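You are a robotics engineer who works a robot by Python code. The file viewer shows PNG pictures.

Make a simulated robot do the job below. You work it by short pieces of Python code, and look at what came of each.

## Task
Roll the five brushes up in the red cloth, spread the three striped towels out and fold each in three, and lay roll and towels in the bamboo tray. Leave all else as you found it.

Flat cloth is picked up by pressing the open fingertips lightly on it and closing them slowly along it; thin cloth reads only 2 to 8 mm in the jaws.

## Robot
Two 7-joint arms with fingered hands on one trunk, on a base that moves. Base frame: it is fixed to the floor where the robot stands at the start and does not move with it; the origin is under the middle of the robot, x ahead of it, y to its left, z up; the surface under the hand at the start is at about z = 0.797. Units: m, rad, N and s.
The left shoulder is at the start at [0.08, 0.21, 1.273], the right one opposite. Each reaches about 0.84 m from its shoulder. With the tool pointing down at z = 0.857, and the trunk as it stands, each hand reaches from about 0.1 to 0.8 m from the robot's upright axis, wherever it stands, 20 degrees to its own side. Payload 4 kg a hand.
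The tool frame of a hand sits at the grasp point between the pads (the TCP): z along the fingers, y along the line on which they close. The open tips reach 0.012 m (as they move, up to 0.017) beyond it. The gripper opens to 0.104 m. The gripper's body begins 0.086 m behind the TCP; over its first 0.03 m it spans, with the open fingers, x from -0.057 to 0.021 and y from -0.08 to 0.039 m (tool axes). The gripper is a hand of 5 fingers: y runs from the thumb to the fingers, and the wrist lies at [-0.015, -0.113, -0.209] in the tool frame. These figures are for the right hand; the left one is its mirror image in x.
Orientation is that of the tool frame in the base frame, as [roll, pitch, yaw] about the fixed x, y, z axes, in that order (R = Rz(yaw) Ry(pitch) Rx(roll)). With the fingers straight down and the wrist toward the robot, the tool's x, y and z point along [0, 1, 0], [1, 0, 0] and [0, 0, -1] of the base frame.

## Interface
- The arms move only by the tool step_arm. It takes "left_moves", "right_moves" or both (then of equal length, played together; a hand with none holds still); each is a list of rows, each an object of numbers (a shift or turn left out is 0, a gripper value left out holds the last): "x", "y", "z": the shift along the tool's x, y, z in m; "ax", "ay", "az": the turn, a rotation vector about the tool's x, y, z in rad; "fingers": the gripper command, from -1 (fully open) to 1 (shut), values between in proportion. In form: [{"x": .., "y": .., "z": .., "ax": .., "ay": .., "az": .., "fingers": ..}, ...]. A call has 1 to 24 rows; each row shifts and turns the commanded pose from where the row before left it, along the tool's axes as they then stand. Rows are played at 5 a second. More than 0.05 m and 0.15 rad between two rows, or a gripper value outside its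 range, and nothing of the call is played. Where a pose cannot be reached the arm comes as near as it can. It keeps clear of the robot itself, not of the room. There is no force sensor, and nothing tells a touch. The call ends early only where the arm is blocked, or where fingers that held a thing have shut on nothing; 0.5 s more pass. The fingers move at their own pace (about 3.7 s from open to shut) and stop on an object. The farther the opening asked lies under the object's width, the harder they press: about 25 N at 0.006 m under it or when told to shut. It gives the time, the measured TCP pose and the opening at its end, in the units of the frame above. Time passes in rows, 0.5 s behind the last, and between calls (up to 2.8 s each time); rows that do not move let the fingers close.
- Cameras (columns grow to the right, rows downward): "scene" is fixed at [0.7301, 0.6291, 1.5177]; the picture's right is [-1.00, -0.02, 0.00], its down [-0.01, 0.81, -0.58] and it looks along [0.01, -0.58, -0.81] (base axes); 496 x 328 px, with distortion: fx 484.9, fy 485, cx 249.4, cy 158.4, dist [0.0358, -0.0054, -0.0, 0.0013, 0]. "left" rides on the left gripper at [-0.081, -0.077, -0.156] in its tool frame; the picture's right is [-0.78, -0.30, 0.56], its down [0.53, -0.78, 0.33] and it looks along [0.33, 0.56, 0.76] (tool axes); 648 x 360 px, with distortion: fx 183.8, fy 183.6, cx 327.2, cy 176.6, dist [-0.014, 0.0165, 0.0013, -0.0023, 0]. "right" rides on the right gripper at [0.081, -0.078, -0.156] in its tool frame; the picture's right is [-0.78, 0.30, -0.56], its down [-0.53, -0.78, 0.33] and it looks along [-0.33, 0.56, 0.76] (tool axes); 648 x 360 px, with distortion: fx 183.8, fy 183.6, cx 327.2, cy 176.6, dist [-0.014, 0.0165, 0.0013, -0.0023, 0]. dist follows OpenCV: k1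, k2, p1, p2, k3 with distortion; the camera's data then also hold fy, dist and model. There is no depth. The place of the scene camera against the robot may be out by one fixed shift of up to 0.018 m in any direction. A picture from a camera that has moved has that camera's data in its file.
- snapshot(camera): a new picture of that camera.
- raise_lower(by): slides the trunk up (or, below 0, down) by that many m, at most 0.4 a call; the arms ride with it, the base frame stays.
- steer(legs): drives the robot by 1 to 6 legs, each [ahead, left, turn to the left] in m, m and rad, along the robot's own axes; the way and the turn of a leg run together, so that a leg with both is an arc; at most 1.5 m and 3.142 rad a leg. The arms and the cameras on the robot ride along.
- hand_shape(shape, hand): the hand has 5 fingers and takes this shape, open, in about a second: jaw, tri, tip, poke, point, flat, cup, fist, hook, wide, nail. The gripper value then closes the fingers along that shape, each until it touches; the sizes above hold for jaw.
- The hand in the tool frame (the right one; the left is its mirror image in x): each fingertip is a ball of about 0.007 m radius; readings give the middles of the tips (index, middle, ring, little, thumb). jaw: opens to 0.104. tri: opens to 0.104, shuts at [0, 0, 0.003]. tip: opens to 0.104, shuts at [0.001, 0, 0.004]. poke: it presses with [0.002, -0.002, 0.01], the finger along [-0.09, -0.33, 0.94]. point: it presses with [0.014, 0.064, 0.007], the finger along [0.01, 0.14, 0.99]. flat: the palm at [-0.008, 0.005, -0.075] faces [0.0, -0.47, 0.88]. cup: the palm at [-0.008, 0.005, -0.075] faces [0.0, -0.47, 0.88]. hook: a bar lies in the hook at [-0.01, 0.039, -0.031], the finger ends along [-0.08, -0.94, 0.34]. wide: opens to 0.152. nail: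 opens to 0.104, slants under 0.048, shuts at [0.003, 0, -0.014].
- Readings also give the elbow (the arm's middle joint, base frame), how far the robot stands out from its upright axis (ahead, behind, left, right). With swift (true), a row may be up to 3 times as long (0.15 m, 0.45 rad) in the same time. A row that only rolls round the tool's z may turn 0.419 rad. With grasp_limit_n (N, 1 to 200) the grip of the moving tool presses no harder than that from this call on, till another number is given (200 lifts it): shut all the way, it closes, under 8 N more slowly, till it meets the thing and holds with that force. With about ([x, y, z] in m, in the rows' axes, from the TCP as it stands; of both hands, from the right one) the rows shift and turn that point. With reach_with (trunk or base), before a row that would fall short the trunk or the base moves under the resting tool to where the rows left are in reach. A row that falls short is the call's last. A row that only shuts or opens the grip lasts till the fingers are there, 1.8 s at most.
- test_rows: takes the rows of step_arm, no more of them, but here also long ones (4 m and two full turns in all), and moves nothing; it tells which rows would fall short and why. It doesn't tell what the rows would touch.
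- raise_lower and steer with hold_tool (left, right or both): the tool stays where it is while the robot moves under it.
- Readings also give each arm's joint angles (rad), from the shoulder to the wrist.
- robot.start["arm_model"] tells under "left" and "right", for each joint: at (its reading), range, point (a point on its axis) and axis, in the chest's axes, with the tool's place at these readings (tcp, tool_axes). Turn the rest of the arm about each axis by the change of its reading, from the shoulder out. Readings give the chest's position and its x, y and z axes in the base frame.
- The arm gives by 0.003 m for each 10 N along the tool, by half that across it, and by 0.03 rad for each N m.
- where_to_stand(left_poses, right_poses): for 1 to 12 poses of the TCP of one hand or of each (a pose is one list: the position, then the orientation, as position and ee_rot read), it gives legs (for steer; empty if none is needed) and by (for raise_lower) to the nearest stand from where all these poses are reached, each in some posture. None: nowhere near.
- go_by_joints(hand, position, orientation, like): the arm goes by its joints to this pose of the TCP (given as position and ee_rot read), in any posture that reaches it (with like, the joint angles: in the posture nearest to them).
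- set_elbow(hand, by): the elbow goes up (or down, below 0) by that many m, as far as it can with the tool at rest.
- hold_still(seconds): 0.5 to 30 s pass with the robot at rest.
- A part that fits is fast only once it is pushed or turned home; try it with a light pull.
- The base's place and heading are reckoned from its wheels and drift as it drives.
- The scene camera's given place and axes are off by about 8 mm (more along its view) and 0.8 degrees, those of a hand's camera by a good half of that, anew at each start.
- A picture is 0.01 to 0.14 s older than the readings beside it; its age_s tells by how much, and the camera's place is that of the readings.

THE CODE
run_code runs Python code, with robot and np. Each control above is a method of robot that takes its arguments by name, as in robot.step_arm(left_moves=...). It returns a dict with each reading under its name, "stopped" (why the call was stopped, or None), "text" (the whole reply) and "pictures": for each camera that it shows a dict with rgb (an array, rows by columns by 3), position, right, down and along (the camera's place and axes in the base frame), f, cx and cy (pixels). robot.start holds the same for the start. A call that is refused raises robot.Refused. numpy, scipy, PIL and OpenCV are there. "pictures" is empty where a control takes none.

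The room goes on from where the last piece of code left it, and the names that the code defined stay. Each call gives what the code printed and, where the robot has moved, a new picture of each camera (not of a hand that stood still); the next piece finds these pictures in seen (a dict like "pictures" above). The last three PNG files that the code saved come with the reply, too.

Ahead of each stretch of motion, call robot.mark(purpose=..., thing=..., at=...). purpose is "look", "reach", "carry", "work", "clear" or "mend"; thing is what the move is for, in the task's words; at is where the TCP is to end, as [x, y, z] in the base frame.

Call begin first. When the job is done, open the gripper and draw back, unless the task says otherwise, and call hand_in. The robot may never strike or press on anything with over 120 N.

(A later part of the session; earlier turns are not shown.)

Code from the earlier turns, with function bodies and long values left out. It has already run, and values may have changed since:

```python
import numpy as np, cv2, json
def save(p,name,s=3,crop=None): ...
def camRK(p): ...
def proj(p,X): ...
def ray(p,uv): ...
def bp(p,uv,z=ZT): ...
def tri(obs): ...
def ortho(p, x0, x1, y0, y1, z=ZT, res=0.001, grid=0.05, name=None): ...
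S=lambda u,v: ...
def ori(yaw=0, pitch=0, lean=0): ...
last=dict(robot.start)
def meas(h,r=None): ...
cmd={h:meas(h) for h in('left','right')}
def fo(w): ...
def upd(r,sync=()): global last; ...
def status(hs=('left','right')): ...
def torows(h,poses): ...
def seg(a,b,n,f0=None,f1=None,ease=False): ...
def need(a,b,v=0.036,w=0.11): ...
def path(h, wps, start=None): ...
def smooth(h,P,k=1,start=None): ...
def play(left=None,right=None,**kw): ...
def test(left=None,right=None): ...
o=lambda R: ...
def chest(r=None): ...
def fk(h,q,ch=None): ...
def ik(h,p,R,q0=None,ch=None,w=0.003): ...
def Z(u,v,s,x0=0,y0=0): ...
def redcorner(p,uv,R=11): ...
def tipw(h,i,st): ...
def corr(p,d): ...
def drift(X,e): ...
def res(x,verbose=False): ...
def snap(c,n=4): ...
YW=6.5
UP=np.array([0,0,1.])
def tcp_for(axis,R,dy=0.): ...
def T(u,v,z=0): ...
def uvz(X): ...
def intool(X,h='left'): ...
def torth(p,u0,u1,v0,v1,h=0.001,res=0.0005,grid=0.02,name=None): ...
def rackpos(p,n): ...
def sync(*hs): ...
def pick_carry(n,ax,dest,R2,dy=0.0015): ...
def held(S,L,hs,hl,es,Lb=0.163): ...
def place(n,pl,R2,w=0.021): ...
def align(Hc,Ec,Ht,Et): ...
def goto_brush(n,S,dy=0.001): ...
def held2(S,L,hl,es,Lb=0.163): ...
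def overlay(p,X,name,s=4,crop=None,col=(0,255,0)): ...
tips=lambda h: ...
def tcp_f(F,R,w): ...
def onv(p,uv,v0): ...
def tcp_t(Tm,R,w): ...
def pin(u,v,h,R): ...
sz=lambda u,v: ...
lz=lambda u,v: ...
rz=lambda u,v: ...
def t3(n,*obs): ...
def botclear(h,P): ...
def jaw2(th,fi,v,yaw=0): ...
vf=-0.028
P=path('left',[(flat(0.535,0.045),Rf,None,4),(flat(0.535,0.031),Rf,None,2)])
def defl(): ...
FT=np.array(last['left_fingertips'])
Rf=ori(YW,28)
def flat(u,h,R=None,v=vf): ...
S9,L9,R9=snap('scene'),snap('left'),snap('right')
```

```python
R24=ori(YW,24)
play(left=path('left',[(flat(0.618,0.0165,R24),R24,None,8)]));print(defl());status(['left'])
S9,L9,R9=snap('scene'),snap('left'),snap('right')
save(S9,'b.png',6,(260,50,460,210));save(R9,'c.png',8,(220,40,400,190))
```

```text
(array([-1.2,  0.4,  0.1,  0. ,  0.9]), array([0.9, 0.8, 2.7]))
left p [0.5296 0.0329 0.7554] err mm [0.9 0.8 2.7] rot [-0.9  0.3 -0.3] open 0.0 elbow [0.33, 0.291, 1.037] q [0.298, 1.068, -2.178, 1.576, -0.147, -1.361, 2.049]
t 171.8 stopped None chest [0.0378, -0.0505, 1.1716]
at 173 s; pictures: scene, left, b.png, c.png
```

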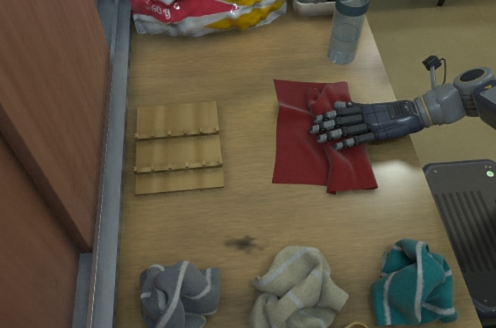

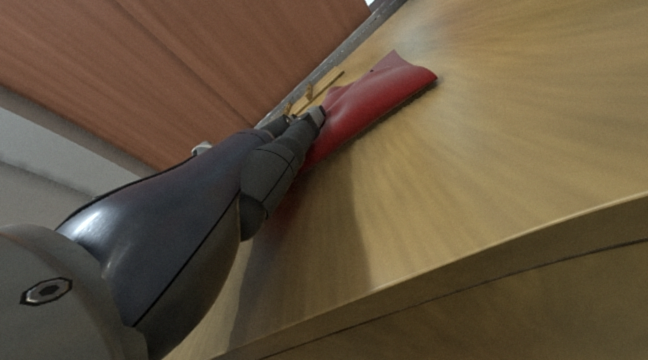

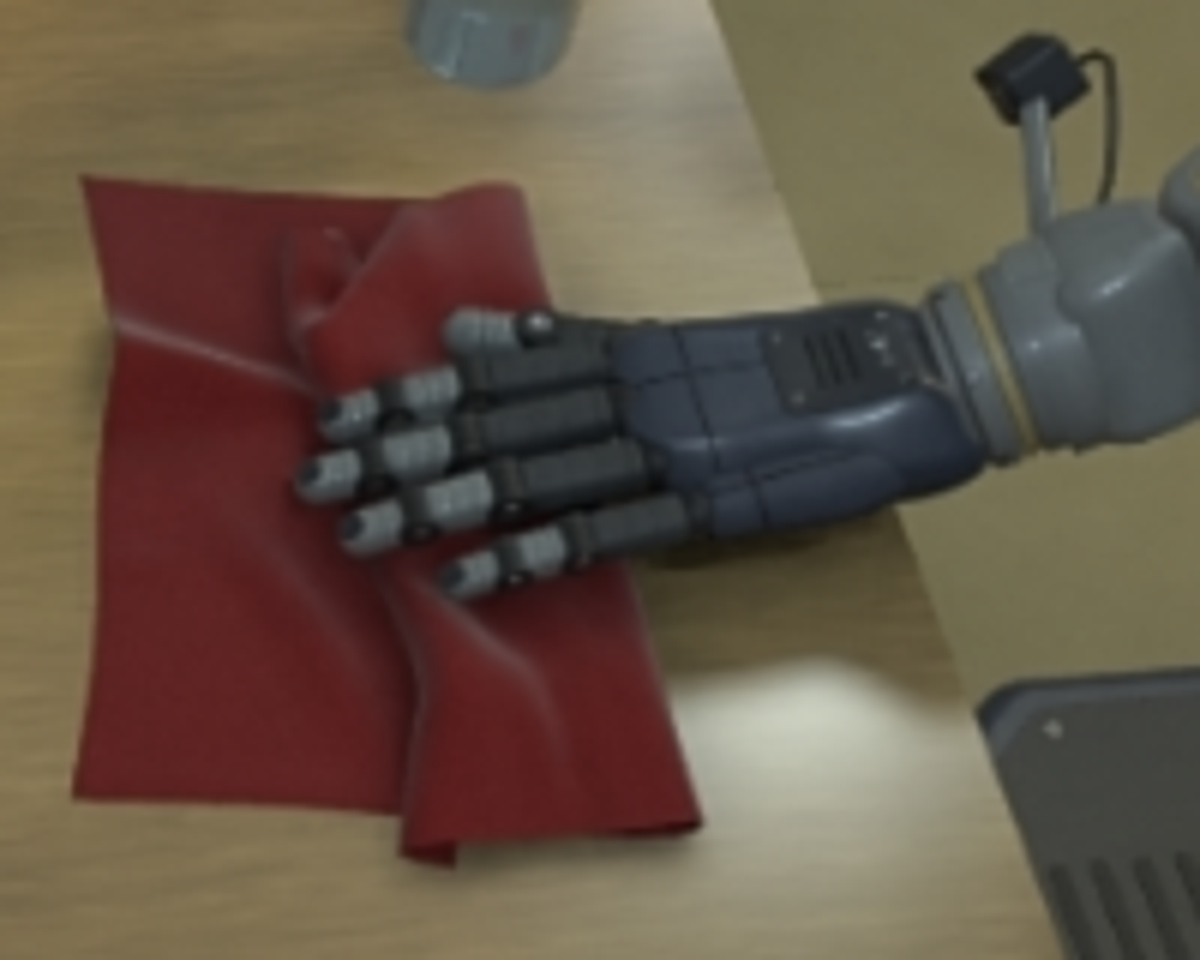

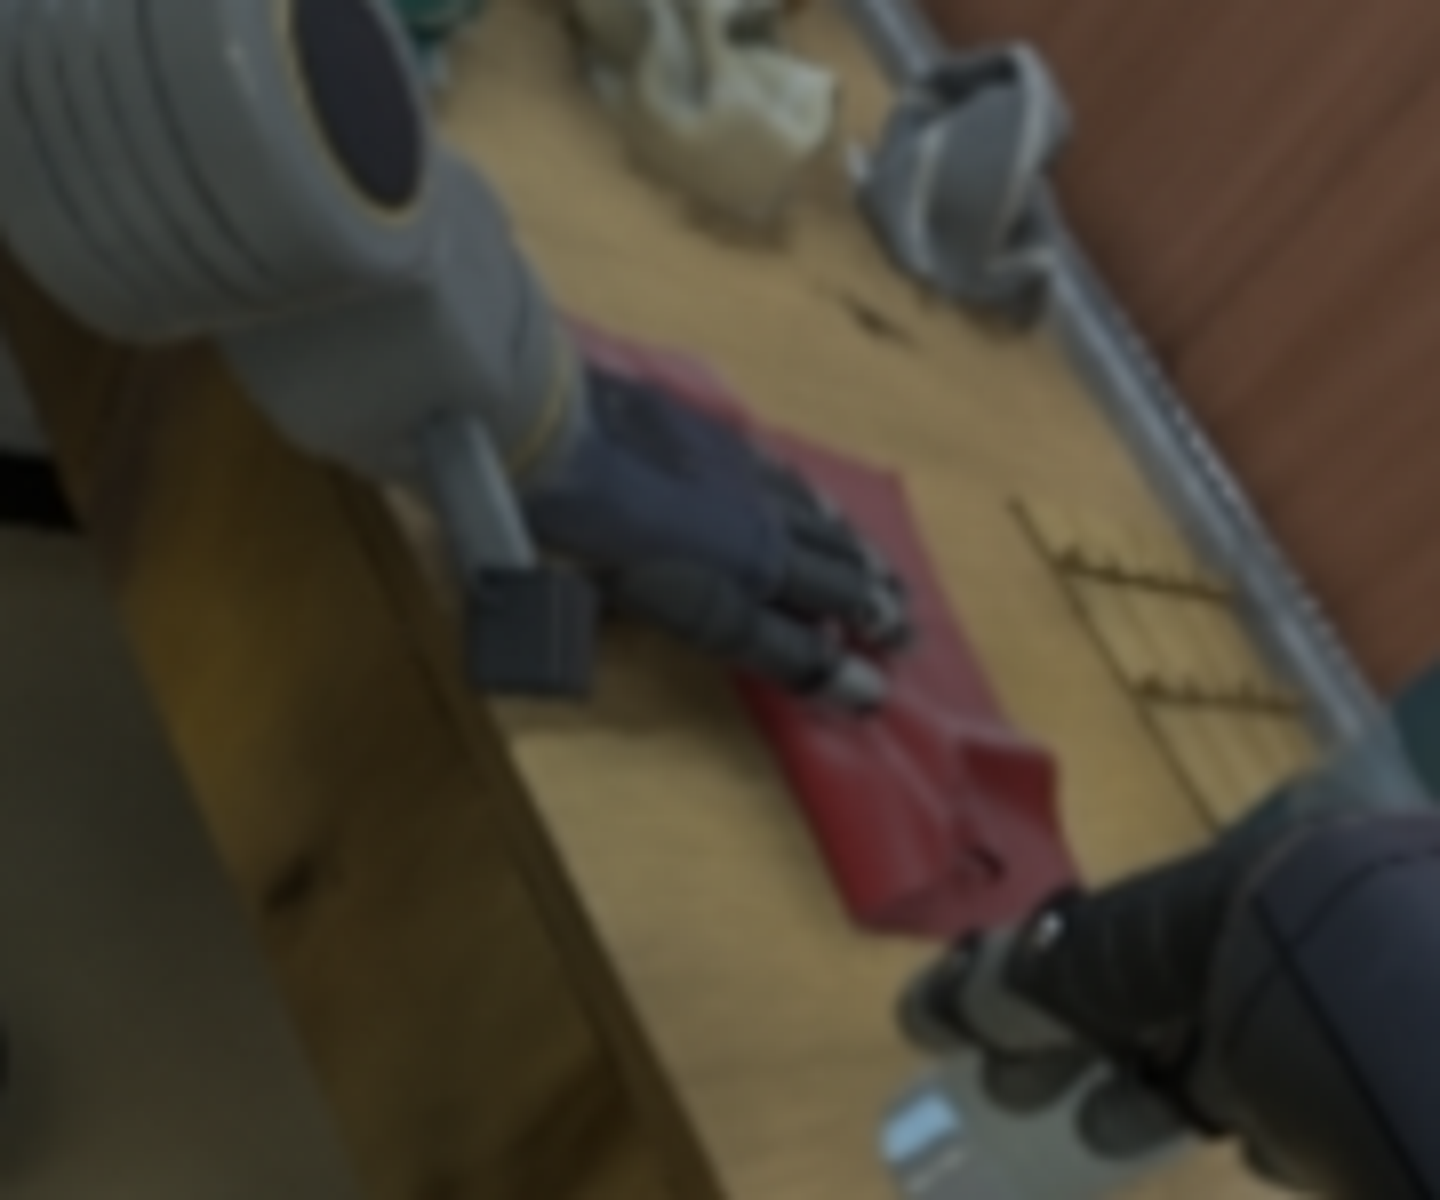

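```python
robot.mark(purpose="mend",thing="brushes in the red cloth",at=flat(0.552,0.02).tolist())
R26=ori(YW,26)
play(left=path('left',[(flat(0.552,0.0185,R26),R26,None,12)]));print(defl())
play(left=path('left',[(flat(0.553,0.04,R26),R26,None,2),(flat(0.56,0.10,ori(YW,18)),ori(YW,18),None,2)]))
S9,L9,R9=snap('scene'),snap('left'),snap('right')
save(S9,'b.png',6,(260,50,460,210));save(R9,'c.png',8,(220,40,400,190));torth(S9,0.44,0.72,-0.19,0.14,0.008,name='a.png')
```

```text
(array([-1.6,  0.6,  0.5,  0. ,  0.5]), array([0.3, 0.6, 1.2]))
at 179 s; pictures: scene, left, b.png, c.png, a.png
```

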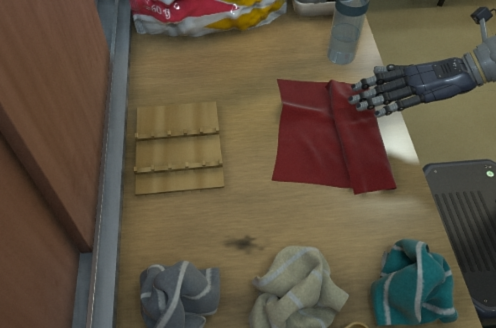

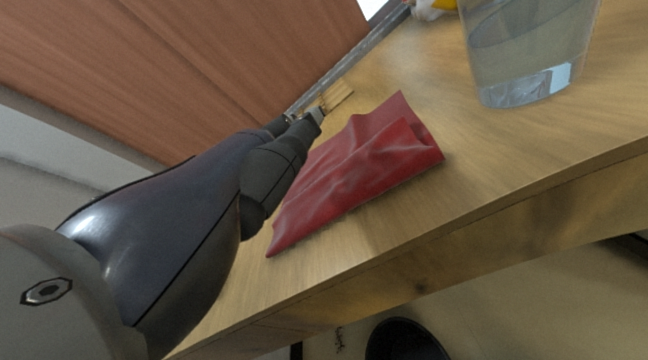

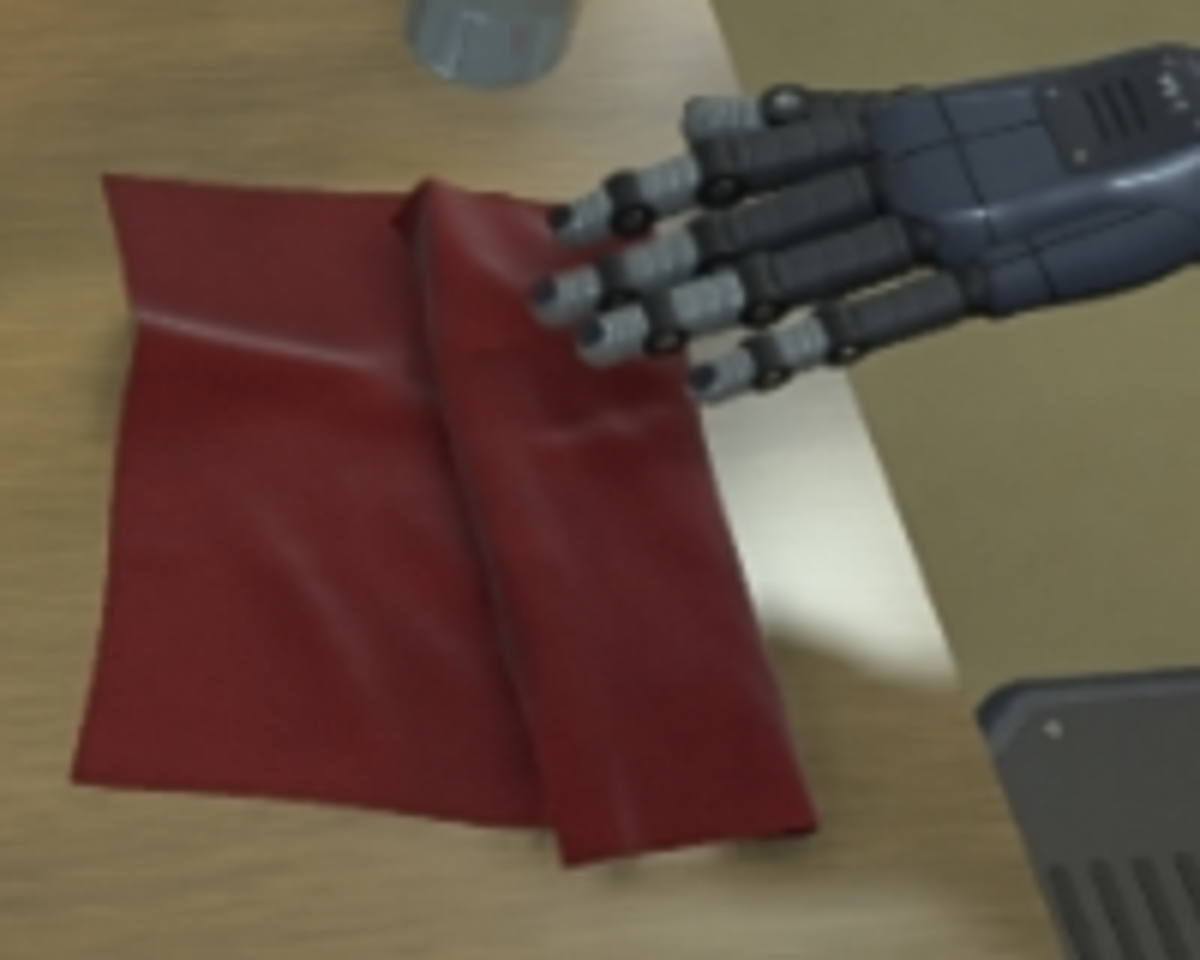

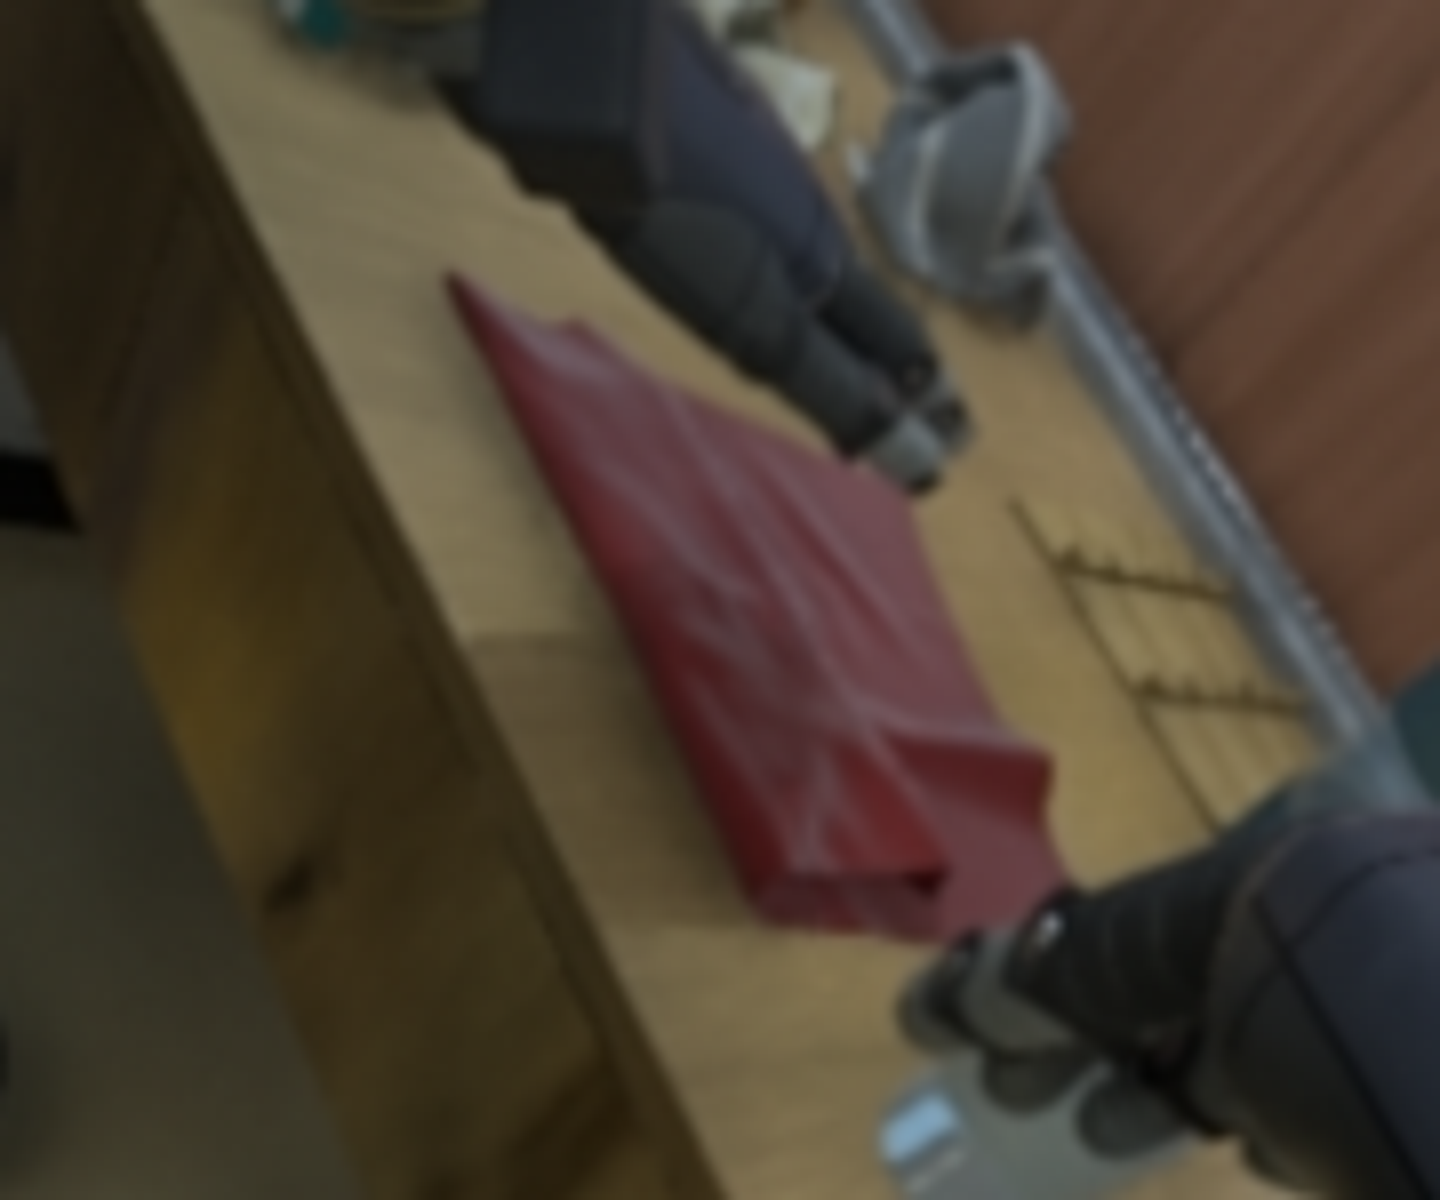

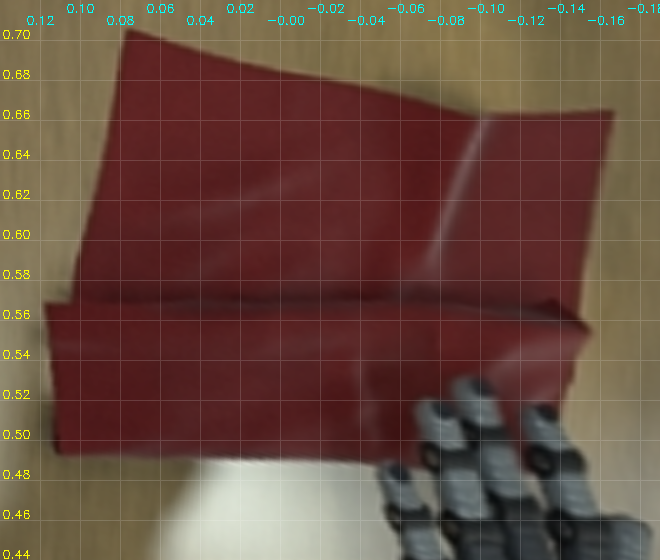

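```python
ps=snap('scene'); pl=snap('left'); pr=snap('right')
save(ps,'s.png',3); save(pl,'l.png',2); save(pr,'r.png',8,(220,40,400,190))
```

```text
at 179 s; pictures: s.png, l.png, r.png
```

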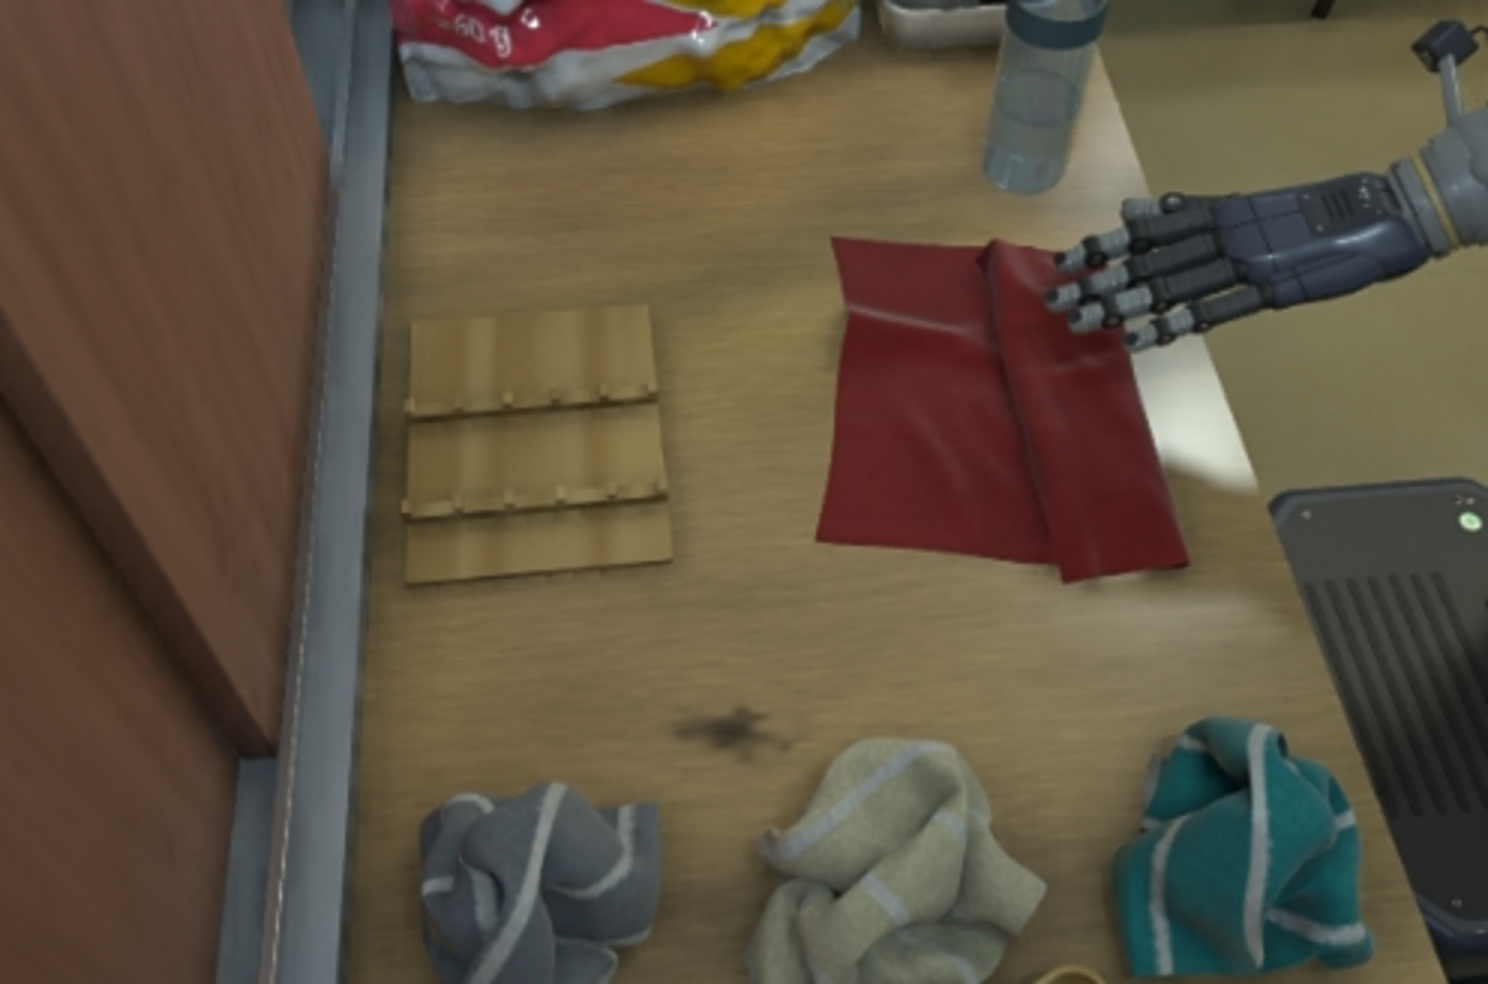

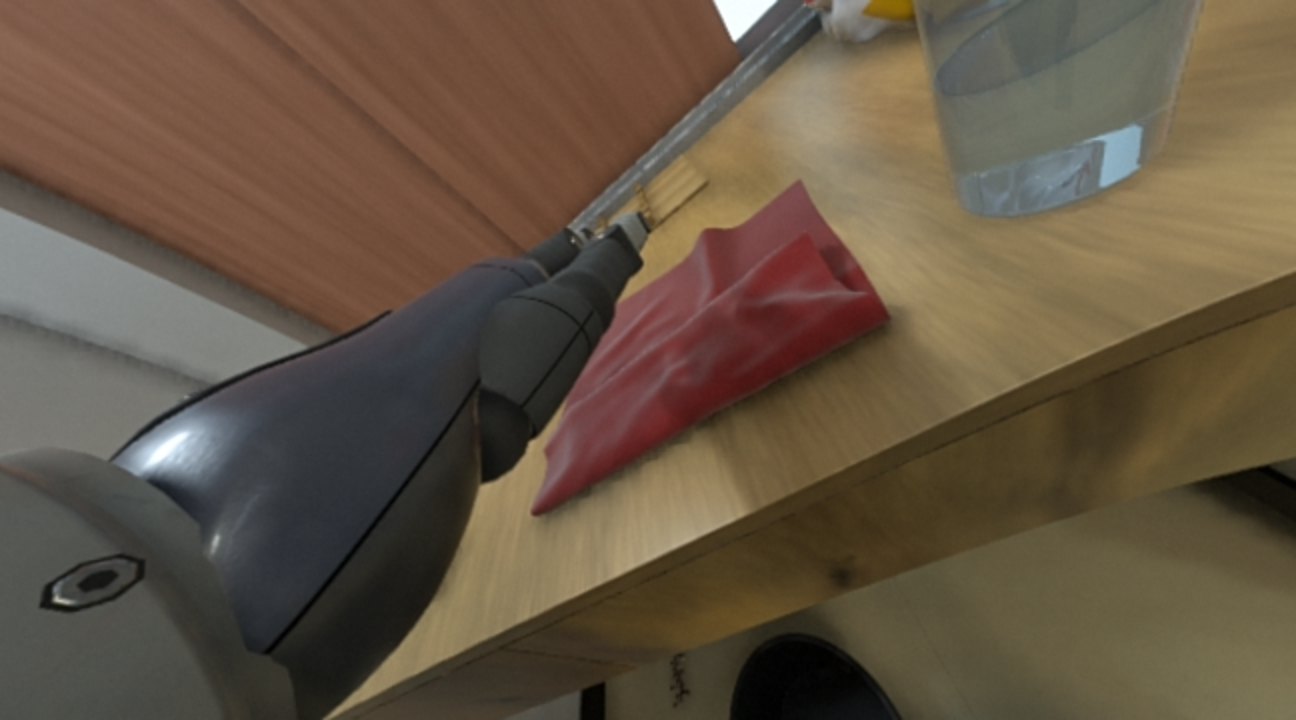

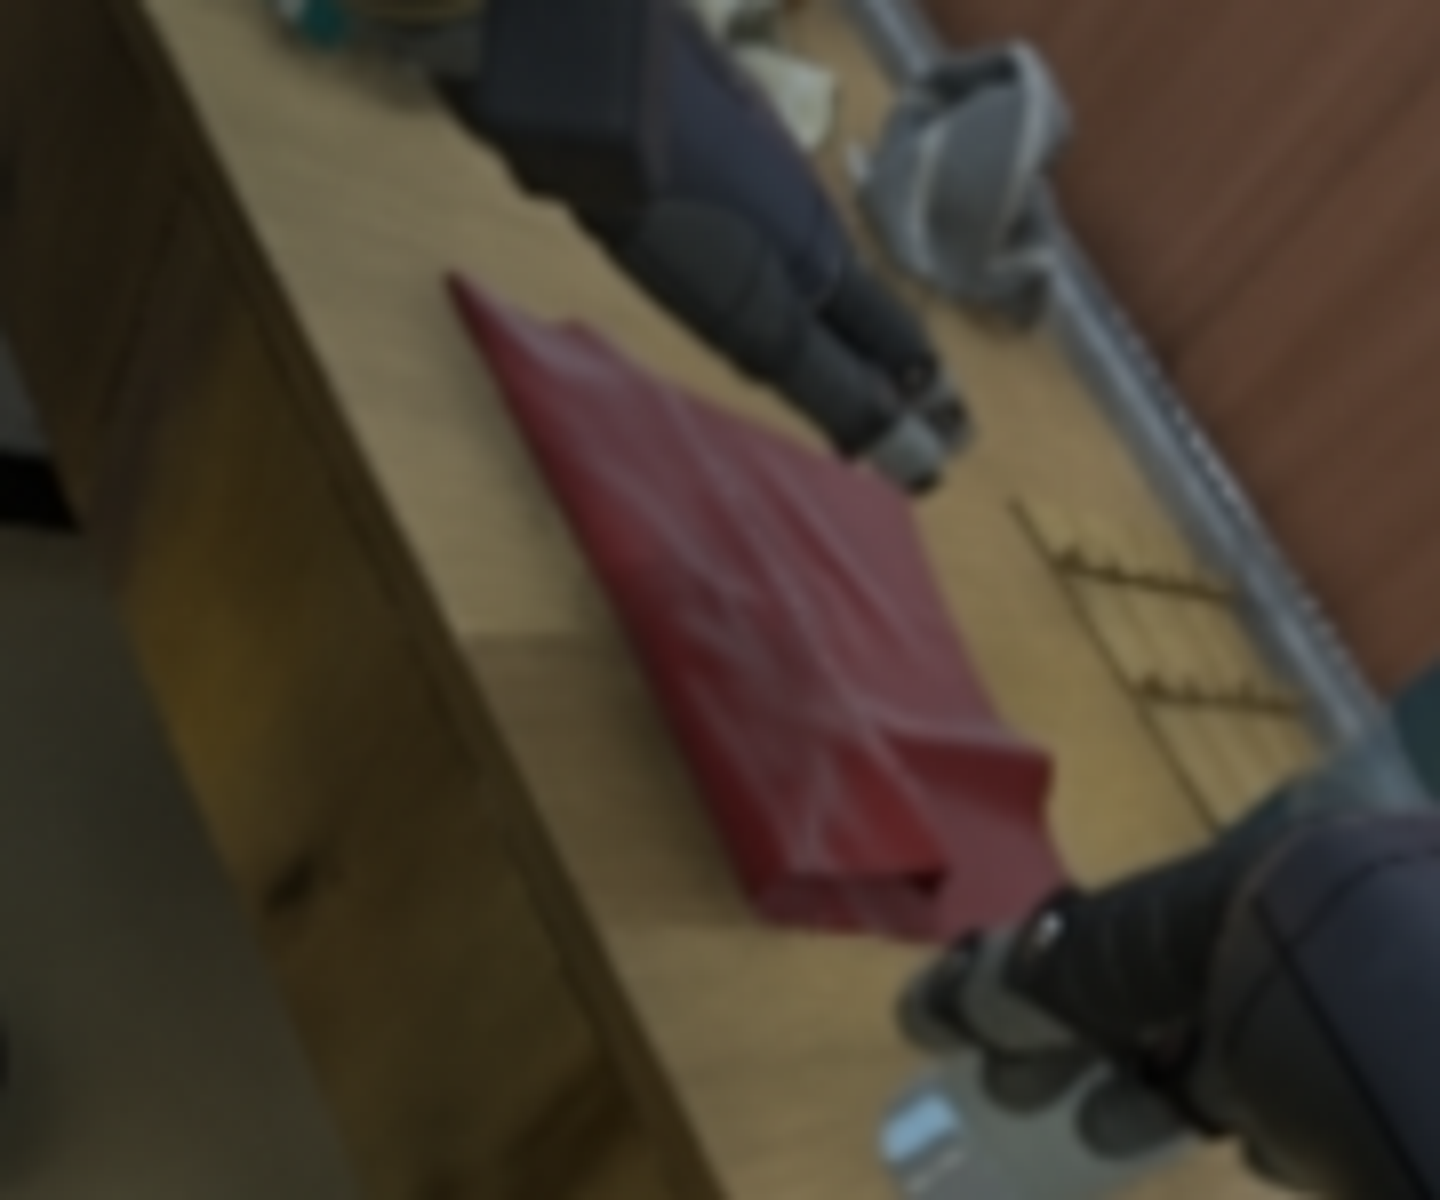

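```python
torth(ps,0.42,0.76,-0.2,0.18,0.008,0.0004,0.02,'o.png');status()
print(FT)
print([uvz(x) for x in tips('left')])
```

```text
left p [0.4648 0.025  0.8463] err mm [-0.4  0.2  0.4] rot [-0.4  0.1  0.1] open 0.096 elbow [0.331, 0.313, 1.063] q [0.365, 1.171, -2.021, 1.984, 0.072, -1.609, 1.859]
right p [ 0.3499 -0.2491  0.9308] err mm [-0.1  0.9  0.8] rot [ 0.1 -0.1  0.1] open 0.1038 elbow [0.087, -0.298, 0.879] q [-0.904, -0.244, 1.747, 2.386, 1.262, -1.941, -0.787]
t 177.6 stopped None chest [0.0383, -0.0504, 1.1712]
[[-0.0118  0.0969 -0.0249]
 [ 0.0108  0.1061 -0.0193]
 [ 0.0319  0.0972 -0.0237]
 [ 0.0545  0.0764 -0.0366]
 [-0.0426  0.0559 -0.0472]]
[array([ 0.5485, -0.0395,  0.1026]), array([ 0.5567, -0.0175,  0.097 ]), array([0.5503, 0.0042, 0.103 ]), array([0.5256, 0.0265, 0.1083]), array([ 0.5027, -0.069 ,  0.1122])]
at 179 s; pictures: o.png
```

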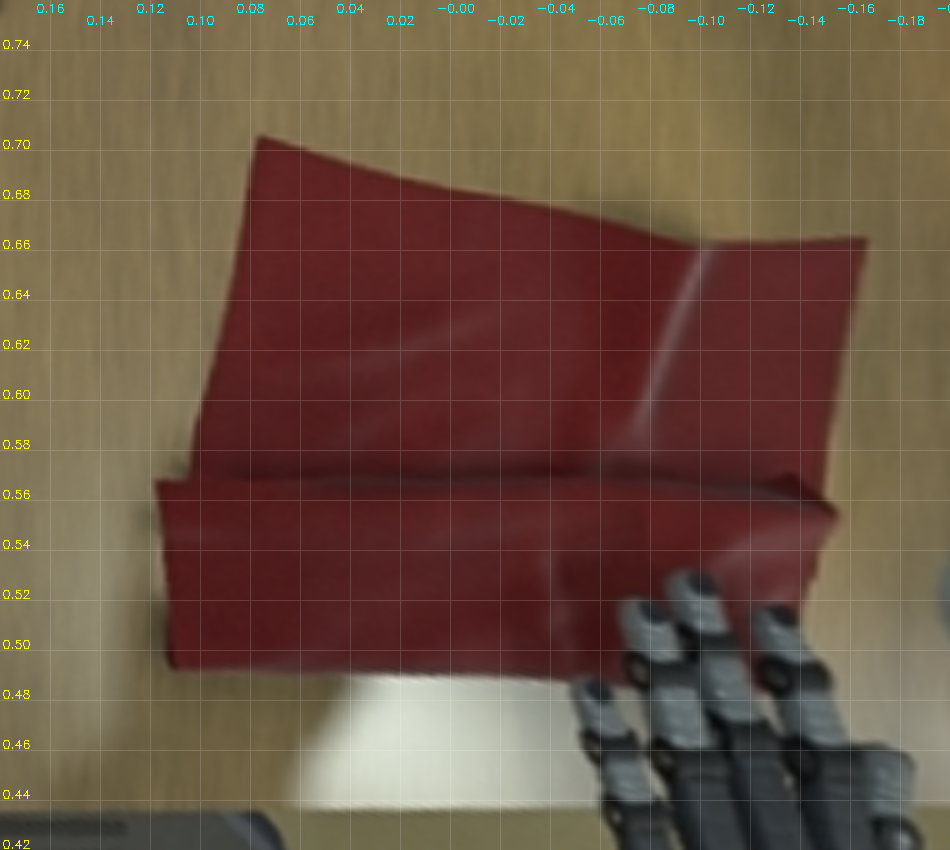

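```python
vv=-0.028
A=jaw2((0.466,0.0095),(0.584,0.0095),vv)
robot.mark(purpose='work',thing='red cloth with the five brushes',at=[float(x) for x in A[0]])
upd(robot.hand_shape(shape='jaw',hand='left'))
status(['left'])
print([uvz(x) for x in tips('left')])
up=A[0]+UP*0.035
P=path('left',[(up,A[1],0.1034,4),(A[0],A[1],0.1034,3)])
print(botclear('left',P))
play(left=P)
print([uvz(x) for x in tips('left')])
ps=snap('scene'); pl=snap('left'); pr=snap('right')
torth(ps,0.42,0.76,-0.2,0.18,0.008,0.0004,0.02,'o.png'); save(pl,'l.png',2); save(pr,'r.png',8,(220,40,400,190))
```

```text
left p [0.4649 0.0248 0.8459] err mm [-0.3 -0.   0. ] rot [-0.4  0.1 -0. ] open 0.0969 elbow [0.331, 0.313, 1.062] q [0.363, 1.171, -2.021, 1.983, 0.072, -1.611, 1.859]
t 180.0 stopped None chest [0.0383, -0.0504, 1.1712]
[array([ 0.5218, -0.0337,  0.0657]), array([ 0.5256, -0.0171,  0.0647]), array([0.527 , 0.0002, 0.0715]), array([0.5146, 0.0169, 0.0883]), array([ 0.4152, -0.0381,  0.028 ])]
0.089
[array([ 0.5818, -0.0343,  0.0093]), array([ 0.5853, -0.0177,  0.0088]), array([ 0.5844, -0.0013,  0.0138]), array([0.5825, 0.0152, 0.0325]), array([ 0.4671, -0.0281,  0.0107])]
at 183 s; pictures: scene, left, o.png, l.png, r.png
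```

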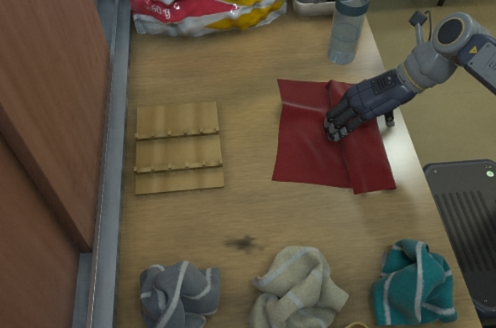

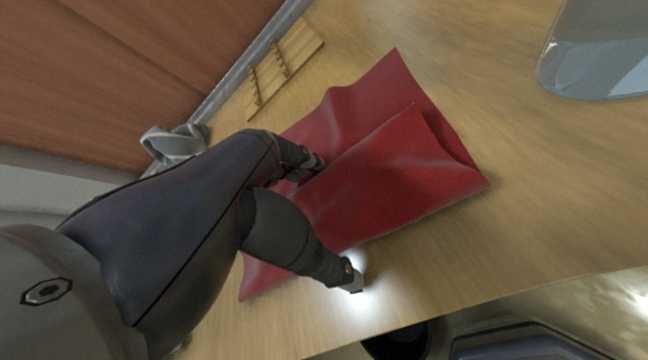

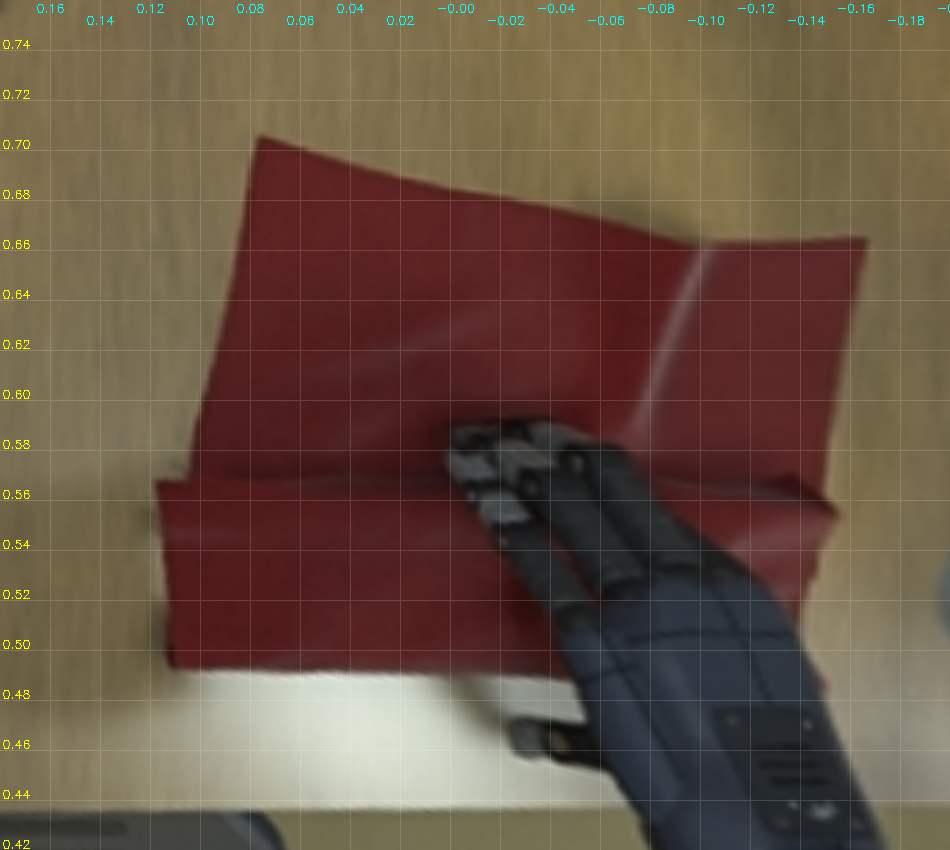

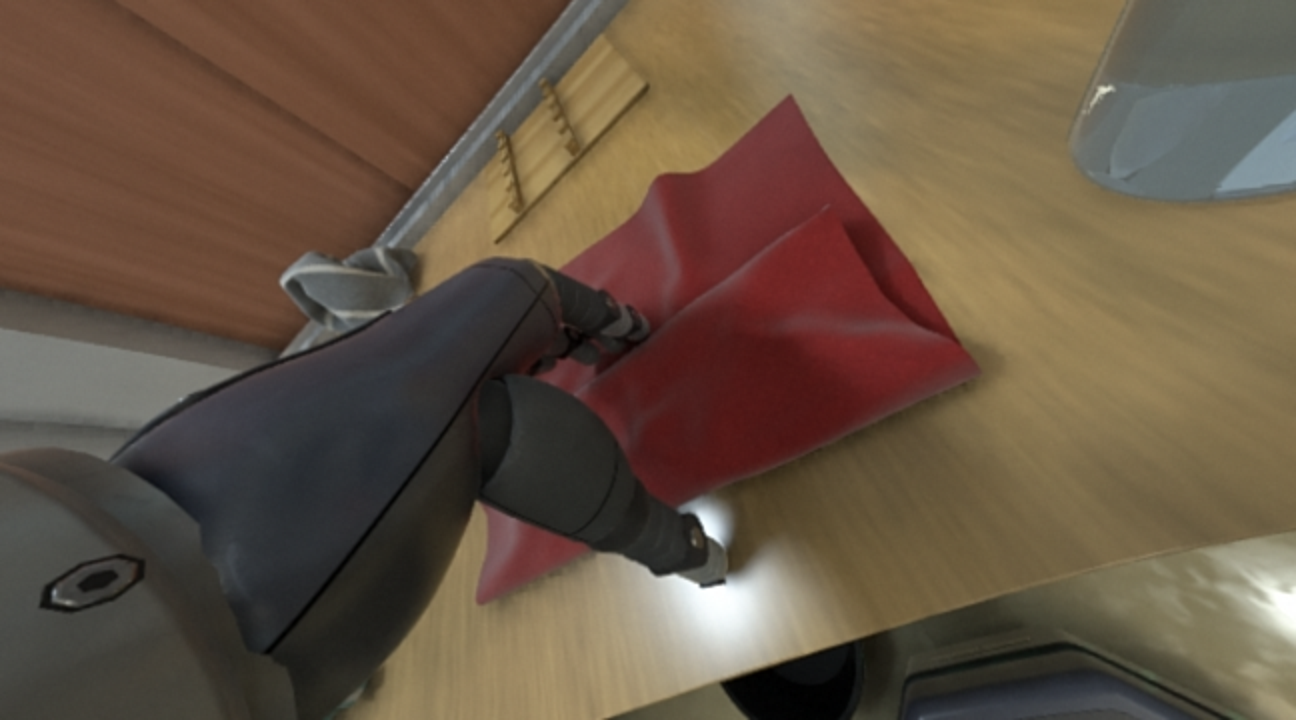

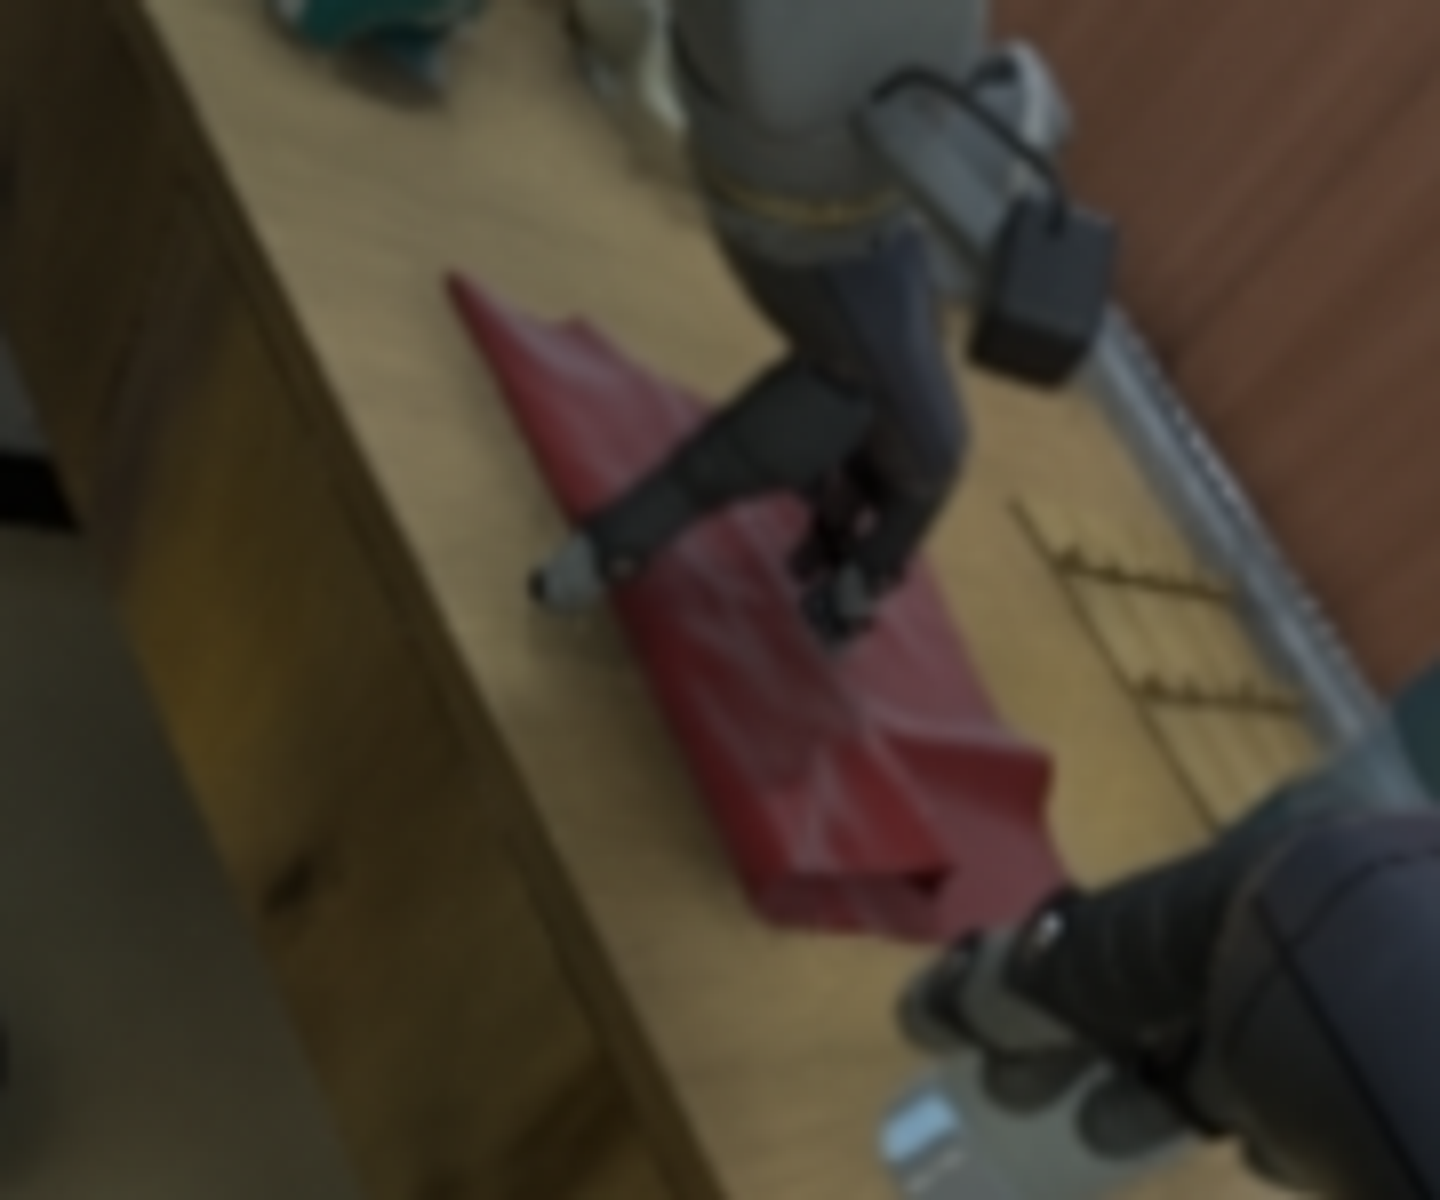

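```python
P=[jaw2((0.466-0.006*t,0.0095),(0.584-0.046*t,0.0098),vv) for t in np.linspace(0,1,9)[1:]]
robot.mark(purpose='work',thing='red cloth with the five brushes',at=[float(x) for x in P[-1][0]])
play(left=P,grasp_limit_n=10)
def look(rc=(220,40,400,190),h=0.012):
    global ps,pl,pr
    ps=snap('scene'); pl=snap('left'); pr=snap('right')
    torth(ps,0.42,0.76,-0.2,0.18,h,0.0004,0.02,'o.png'); save(pl,'l.png',2); save(pr,'r.png',7,rc)
print([uvz(x) for x in tips('left')],last['left_opening']);look()
```

```text
[array([ 0.5352, -0.0334,  0.0101]), array([ 0.5384, -0.0163,  0.0085]), array([ 0.5364, -0.0002,  0.0141]), array([0.5364, 0.0138, 0.0259]), array([ 0.4672, -0.0275,  0.0097])] 0.0567
at 185 s; pictures: scene, left, o.png, l.png, r.png
```

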